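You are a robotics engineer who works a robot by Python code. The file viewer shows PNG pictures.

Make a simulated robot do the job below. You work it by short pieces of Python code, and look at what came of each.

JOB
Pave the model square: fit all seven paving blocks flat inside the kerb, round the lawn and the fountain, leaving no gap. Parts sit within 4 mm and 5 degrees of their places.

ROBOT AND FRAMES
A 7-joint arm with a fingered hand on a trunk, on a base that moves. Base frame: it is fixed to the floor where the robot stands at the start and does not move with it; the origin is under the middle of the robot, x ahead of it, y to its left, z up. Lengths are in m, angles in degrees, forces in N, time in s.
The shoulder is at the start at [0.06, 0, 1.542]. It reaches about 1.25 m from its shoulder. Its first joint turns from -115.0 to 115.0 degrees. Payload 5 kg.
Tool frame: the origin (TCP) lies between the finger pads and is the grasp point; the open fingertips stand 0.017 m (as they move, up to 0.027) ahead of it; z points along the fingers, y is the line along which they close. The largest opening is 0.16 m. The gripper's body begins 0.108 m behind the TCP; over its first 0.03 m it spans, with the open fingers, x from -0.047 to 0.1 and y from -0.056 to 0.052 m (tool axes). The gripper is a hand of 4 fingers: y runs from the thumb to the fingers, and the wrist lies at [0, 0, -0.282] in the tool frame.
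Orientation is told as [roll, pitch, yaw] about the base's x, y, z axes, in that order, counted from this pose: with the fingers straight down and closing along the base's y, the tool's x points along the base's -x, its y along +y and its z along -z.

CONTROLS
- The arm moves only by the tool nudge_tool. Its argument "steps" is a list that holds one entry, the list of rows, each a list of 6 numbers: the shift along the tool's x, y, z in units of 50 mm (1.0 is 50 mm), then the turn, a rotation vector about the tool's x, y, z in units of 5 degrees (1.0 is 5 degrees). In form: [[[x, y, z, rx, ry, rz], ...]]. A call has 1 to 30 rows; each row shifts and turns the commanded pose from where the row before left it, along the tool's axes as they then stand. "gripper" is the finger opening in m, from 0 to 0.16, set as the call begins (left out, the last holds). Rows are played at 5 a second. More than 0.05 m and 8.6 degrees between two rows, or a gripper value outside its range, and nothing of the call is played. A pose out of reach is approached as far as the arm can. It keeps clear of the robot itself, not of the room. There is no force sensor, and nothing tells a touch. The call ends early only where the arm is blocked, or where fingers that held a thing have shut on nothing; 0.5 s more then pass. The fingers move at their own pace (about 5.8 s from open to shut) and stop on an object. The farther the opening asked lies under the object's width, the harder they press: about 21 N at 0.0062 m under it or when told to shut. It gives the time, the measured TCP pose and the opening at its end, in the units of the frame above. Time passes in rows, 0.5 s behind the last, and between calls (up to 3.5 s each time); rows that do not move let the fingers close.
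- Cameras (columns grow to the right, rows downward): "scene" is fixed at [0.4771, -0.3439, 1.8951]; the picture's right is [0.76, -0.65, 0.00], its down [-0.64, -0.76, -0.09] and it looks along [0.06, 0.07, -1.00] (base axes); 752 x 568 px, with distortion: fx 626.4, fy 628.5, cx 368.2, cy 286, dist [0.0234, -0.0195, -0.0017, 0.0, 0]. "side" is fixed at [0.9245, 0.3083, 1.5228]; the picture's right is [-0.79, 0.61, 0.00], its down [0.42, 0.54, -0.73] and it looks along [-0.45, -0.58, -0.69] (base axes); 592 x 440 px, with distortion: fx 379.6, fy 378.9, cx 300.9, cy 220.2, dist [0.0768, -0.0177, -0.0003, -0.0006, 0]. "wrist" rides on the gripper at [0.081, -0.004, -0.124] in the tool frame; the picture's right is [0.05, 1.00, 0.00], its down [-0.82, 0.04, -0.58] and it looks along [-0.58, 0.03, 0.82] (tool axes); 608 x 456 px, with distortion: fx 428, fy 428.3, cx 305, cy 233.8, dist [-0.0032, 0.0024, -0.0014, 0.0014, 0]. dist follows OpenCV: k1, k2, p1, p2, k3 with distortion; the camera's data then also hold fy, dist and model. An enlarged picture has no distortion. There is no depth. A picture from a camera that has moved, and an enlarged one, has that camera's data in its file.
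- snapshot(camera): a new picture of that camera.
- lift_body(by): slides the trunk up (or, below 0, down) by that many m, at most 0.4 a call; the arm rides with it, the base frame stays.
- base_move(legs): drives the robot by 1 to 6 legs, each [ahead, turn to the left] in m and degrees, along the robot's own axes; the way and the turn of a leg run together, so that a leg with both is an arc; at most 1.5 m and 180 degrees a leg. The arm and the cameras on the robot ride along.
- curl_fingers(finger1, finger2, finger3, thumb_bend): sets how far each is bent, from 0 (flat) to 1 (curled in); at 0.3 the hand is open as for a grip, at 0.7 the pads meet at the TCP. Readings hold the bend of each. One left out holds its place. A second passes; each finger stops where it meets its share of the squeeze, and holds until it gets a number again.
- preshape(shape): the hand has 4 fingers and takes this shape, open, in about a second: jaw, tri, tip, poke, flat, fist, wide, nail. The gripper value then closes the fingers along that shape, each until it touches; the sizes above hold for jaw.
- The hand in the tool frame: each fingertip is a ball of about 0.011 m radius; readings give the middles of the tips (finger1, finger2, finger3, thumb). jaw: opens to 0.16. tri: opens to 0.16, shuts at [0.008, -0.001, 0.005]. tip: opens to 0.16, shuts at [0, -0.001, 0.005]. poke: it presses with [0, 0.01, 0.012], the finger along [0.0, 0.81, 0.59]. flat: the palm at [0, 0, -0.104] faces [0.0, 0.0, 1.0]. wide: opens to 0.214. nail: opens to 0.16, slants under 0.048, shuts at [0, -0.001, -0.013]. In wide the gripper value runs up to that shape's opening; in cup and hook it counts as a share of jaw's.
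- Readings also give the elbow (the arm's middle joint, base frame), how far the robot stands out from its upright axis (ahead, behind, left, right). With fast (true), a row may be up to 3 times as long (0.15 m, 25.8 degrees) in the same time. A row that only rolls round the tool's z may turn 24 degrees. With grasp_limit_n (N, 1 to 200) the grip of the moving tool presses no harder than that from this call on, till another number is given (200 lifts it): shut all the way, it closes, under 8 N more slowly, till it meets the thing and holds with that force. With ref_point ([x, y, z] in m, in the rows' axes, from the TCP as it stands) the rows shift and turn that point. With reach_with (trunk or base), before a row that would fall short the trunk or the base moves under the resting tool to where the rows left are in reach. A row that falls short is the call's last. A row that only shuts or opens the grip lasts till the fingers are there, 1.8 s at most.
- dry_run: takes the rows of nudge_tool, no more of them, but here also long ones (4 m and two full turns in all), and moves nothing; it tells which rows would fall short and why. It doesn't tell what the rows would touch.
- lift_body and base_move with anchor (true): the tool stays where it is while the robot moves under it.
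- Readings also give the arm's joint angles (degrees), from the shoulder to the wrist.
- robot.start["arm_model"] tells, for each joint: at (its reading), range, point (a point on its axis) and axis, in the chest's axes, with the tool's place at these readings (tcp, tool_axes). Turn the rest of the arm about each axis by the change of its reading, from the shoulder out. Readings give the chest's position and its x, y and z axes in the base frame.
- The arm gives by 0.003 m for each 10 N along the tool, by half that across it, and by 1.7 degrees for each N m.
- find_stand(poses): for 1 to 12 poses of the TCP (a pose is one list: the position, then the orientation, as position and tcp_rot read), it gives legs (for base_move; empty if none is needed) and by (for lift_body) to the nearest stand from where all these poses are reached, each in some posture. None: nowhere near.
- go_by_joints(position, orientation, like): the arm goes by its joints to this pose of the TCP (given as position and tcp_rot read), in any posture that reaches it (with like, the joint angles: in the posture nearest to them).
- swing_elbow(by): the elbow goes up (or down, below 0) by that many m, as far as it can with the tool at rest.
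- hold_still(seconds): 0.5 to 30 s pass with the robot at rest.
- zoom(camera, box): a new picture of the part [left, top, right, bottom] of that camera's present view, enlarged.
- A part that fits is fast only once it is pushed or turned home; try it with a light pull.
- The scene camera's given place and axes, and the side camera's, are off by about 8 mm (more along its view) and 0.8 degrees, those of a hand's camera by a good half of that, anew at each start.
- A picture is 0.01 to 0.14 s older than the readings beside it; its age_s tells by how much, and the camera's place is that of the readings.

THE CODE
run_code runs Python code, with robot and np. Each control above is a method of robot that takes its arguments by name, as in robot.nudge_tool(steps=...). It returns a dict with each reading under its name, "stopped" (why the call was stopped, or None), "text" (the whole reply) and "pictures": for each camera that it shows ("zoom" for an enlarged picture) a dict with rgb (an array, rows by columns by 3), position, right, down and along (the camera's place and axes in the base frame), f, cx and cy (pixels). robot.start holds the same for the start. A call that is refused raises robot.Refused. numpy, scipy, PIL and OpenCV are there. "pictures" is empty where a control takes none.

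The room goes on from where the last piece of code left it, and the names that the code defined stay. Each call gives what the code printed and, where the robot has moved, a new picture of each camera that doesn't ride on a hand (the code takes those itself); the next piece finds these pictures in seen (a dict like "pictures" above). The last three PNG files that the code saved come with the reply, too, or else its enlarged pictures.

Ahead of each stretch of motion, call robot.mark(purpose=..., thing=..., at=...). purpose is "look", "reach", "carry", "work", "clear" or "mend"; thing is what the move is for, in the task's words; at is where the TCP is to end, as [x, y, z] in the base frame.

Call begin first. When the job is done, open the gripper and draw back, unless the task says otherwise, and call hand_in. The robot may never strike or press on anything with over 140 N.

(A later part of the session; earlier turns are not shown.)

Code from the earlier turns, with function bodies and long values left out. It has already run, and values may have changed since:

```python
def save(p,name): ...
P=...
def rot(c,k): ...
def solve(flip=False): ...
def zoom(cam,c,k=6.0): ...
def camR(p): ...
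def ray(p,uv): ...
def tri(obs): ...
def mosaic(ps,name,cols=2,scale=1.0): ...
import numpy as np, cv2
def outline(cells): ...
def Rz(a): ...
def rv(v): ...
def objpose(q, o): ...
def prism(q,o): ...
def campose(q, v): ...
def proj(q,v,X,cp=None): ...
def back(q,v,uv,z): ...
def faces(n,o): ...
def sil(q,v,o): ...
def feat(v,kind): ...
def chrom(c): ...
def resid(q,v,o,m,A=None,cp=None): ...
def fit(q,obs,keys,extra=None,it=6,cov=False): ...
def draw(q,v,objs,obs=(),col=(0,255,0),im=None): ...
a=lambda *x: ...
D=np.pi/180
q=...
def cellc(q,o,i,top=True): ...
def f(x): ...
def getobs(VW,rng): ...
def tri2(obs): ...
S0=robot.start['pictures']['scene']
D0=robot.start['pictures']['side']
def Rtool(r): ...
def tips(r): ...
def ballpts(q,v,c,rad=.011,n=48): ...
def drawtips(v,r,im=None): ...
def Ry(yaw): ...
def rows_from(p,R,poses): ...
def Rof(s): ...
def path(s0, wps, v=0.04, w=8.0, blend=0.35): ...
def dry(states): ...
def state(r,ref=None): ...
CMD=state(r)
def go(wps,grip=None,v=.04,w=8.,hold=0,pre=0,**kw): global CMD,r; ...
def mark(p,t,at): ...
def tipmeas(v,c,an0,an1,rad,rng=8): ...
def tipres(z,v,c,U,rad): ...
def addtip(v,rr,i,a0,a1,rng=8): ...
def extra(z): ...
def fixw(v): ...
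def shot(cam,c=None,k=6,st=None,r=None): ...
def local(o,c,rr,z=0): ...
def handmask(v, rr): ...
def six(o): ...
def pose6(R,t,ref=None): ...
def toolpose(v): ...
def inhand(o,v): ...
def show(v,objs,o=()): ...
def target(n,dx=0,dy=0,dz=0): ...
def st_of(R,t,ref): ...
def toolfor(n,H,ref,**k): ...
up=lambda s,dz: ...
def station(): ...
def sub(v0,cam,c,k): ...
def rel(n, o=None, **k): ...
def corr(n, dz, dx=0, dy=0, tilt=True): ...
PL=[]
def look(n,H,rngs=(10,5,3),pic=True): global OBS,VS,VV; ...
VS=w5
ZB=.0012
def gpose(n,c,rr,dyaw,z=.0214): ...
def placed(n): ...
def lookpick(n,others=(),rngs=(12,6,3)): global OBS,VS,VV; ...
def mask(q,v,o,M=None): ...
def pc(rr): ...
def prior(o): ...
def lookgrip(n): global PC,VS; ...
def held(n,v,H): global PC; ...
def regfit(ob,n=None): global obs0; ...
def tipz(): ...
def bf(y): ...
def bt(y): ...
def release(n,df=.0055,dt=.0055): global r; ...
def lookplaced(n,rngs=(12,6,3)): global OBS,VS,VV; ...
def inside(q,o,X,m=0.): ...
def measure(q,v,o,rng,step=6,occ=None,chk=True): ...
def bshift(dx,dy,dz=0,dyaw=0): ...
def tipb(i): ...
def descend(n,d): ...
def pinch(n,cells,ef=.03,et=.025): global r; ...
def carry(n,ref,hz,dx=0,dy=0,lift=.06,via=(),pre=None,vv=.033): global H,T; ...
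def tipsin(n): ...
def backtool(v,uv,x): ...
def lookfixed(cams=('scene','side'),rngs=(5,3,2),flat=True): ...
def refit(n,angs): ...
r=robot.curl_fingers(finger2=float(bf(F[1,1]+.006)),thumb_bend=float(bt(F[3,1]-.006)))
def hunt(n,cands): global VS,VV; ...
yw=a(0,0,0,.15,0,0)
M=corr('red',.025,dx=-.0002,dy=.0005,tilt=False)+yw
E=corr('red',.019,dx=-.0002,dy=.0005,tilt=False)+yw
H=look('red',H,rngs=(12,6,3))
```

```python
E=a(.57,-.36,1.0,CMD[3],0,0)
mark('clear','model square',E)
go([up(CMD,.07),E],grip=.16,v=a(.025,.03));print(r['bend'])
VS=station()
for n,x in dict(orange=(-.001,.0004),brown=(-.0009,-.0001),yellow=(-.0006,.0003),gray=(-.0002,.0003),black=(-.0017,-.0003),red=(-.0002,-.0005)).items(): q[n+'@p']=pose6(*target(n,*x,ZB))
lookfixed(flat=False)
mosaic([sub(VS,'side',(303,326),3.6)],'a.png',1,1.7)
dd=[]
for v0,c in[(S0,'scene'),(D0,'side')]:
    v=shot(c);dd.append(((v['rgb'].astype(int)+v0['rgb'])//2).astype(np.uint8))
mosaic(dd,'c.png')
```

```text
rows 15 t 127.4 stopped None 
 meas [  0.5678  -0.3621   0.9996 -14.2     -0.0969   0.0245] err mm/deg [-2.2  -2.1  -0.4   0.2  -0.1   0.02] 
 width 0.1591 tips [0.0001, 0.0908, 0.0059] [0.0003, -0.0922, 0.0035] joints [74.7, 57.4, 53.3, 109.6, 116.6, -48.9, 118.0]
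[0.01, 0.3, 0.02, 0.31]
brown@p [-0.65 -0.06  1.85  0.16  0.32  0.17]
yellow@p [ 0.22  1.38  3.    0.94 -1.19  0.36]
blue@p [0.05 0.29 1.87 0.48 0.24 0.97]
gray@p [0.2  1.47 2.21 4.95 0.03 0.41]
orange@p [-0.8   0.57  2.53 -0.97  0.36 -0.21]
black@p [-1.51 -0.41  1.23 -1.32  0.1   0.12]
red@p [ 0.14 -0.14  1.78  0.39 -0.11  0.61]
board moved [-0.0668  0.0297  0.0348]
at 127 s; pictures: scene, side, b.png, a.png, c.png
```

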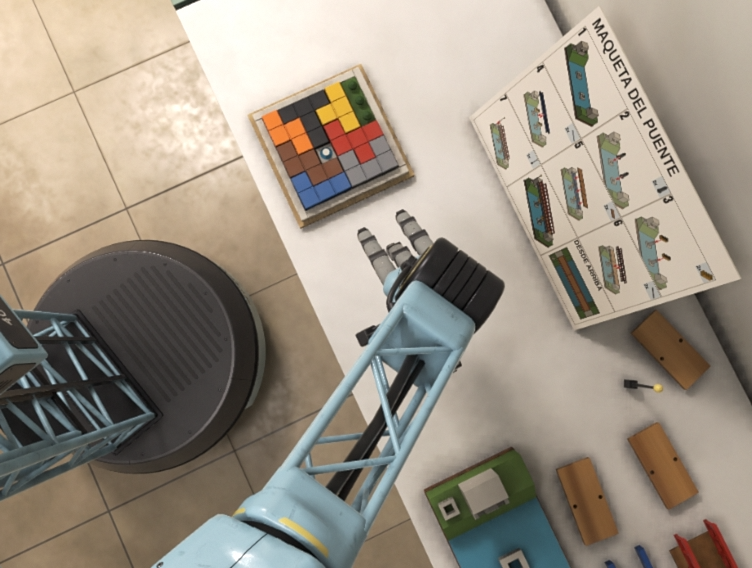

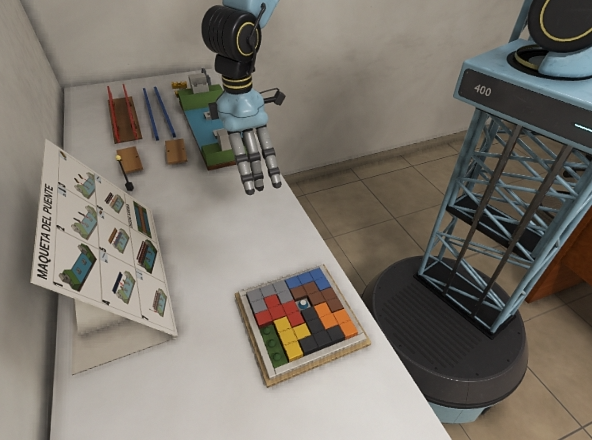

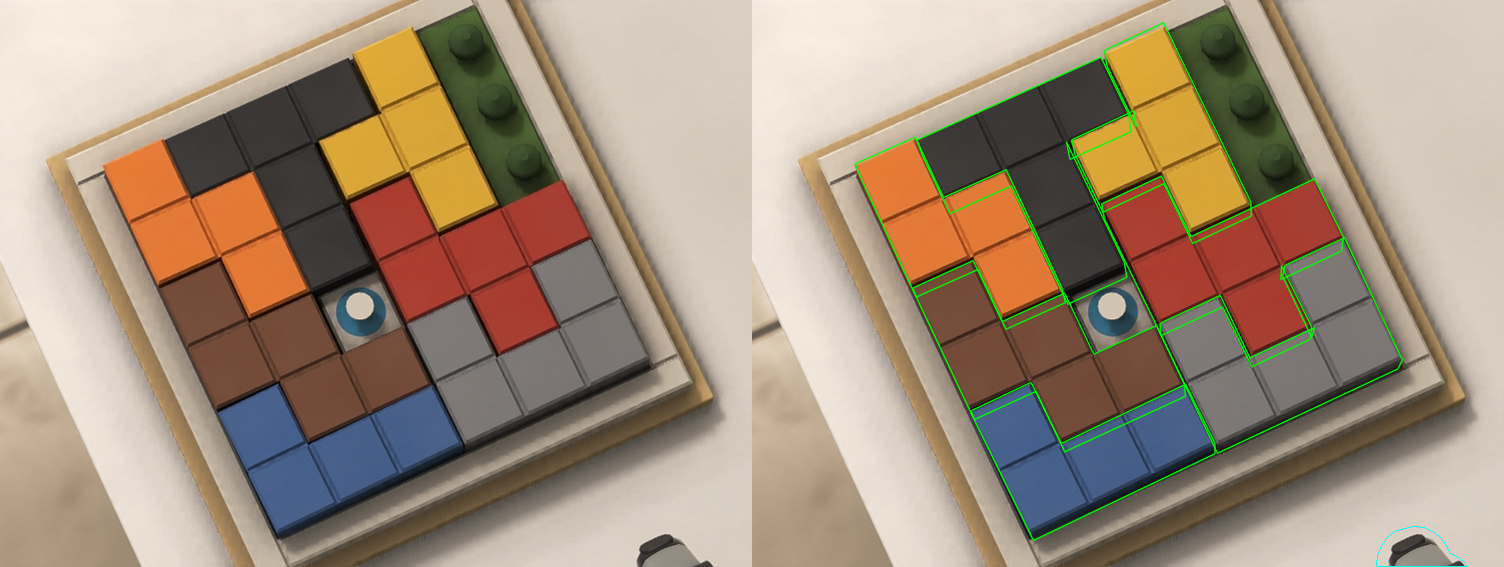

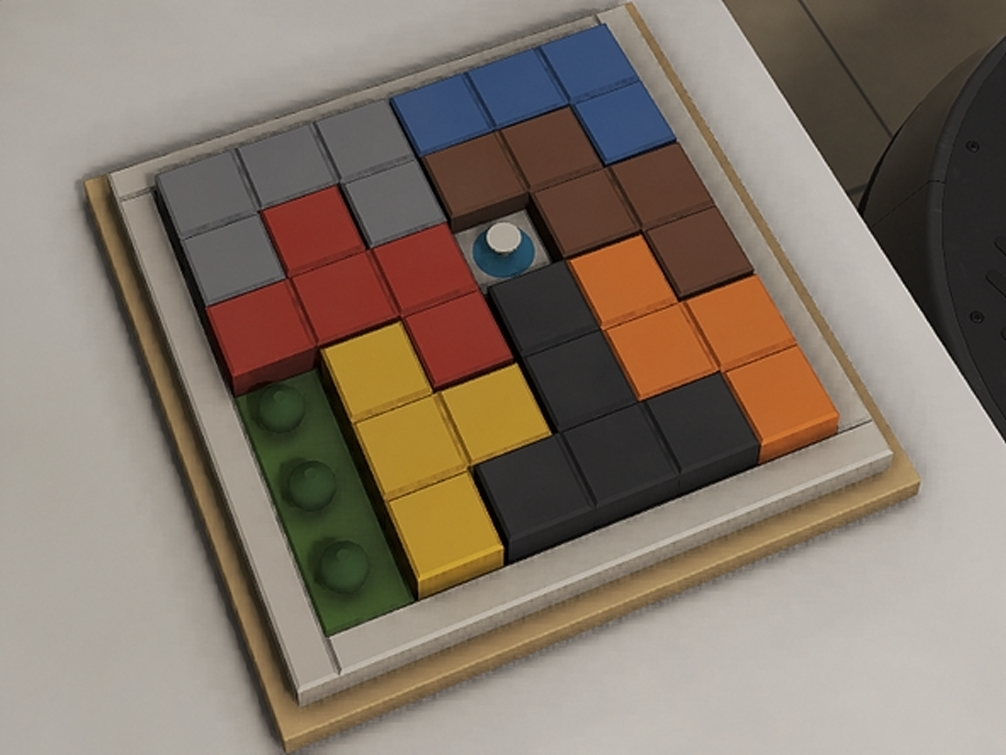

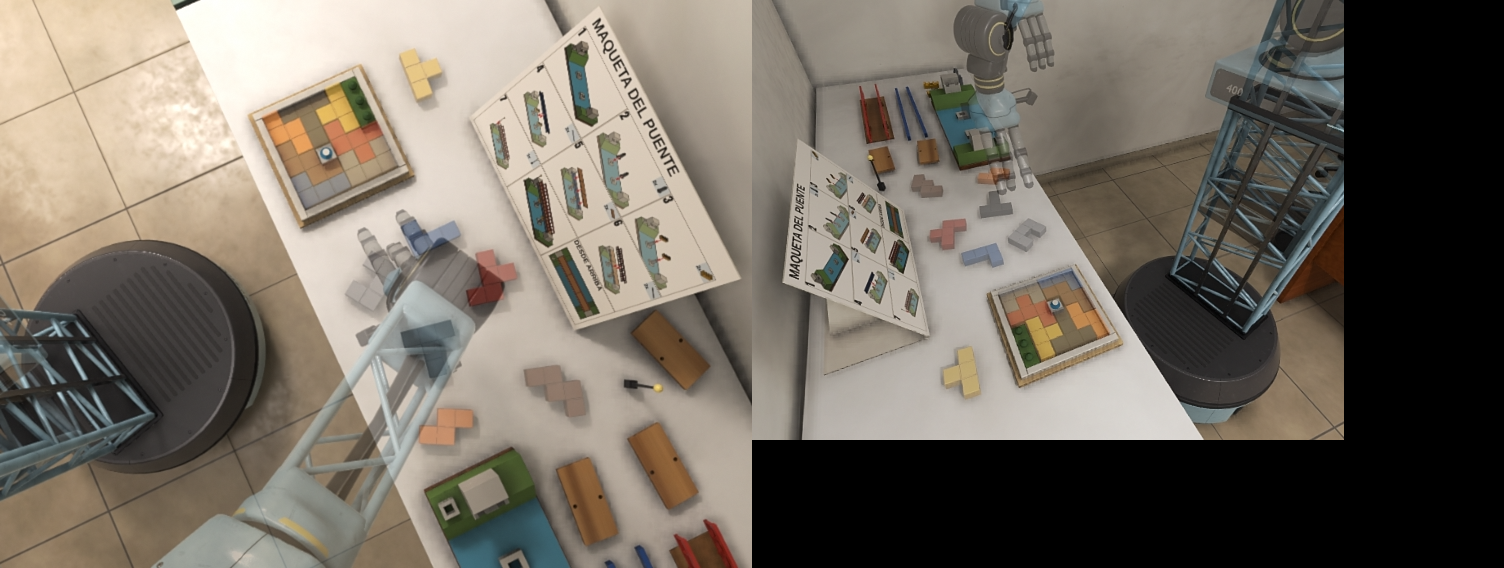

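```python
flat=dict(orange=(-.001,.0004,0),brown=(-.0009,-.0001,.1),yellow=(-.0006,.0003,.2),gray=(-.0003,.0008,.6),black=(-.0017,-.0003,0),red=(-.0001,-.0003,.55),blue=(0,.0002,1.1))
for n,(x,y,th) in flat.items():
    R,t=target(n,x,y,ZB);c=np.r_[np.mean(P[n],0)*[1,-1]*q['p'][0],0];R2=Rz(th*D)@R;q[n+'@p']=pose6(R2,t+R@c-R2@c)
ims=[]
for n in['gray','yellow']:
  for cam,v0 in[('side',D0),('scene',S0)]:
    v=sub(VS,cam,proj(q,v0,prism(q,n+'@p').mean(0))[0],6);im=v['rgb'].copy()
    for o in PL:
        A=prism(q,o);k=len(A)//3
        for u in proj(q,v,A[2*k:]): cv2.circle(im,(int(round(u[0])),int(round(u[1]))),2,(0,255,0),-1)
    ims.append(im)
mosaic(ims,'a.png')
```

```text
at 127 s; pictures: a.png
```

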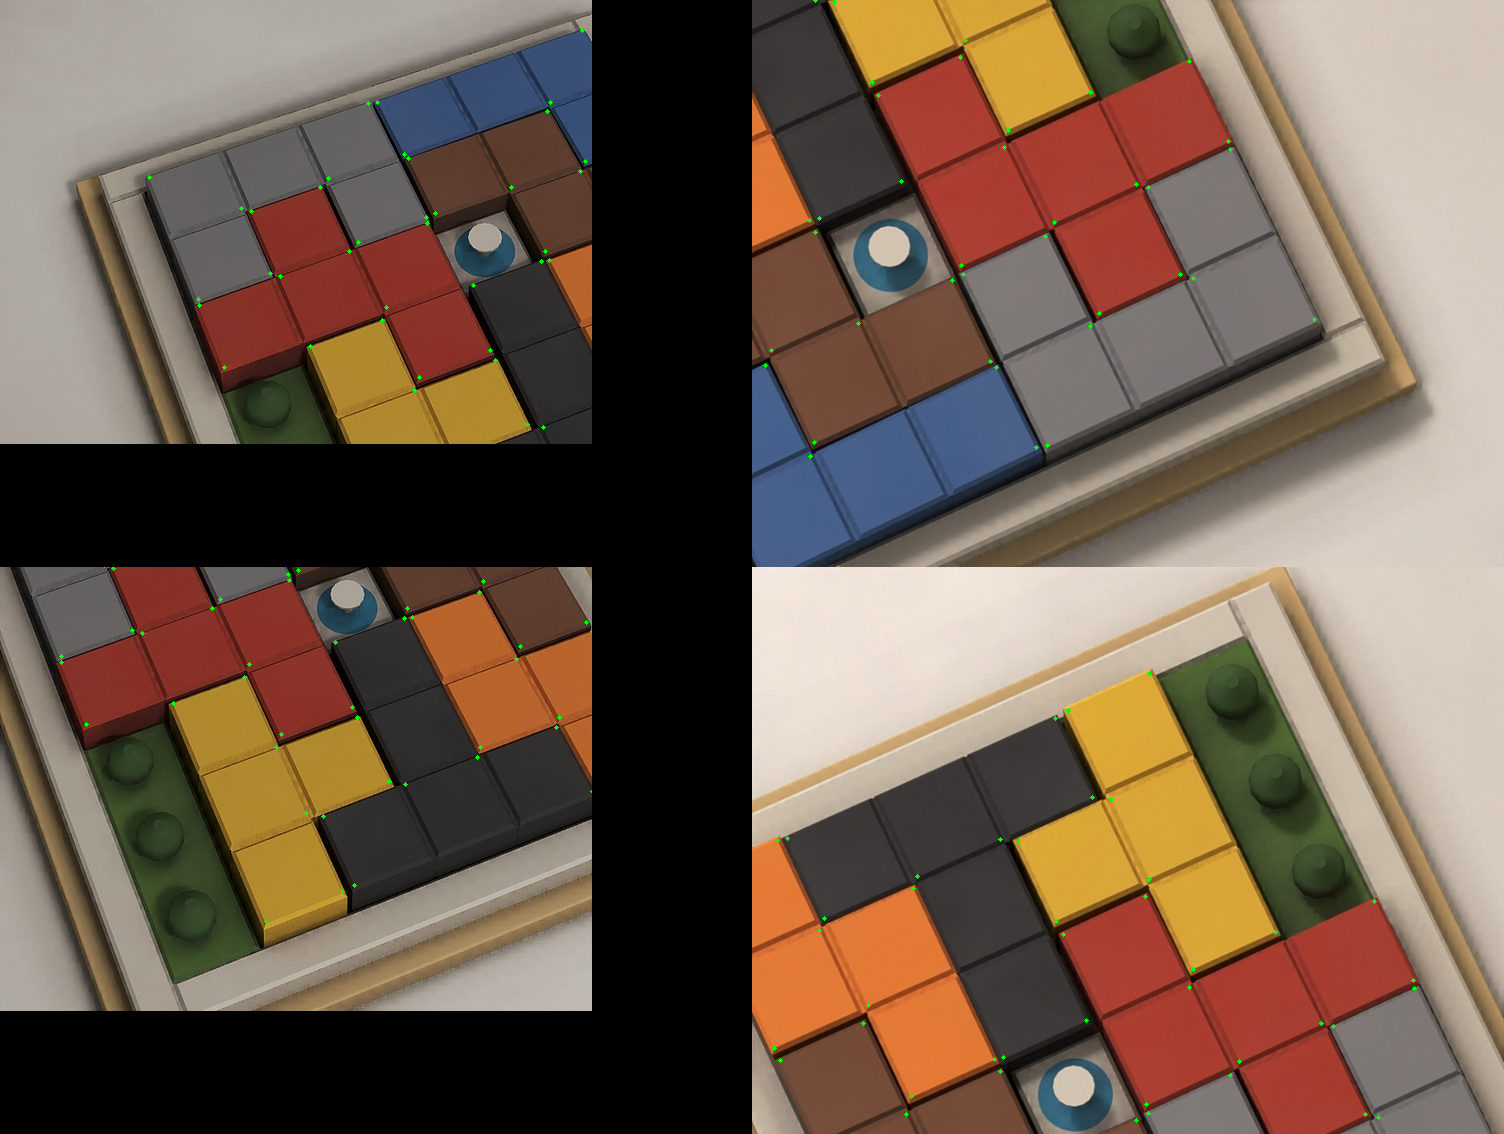

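Request:
hand_in()

```text
Handed in.
```

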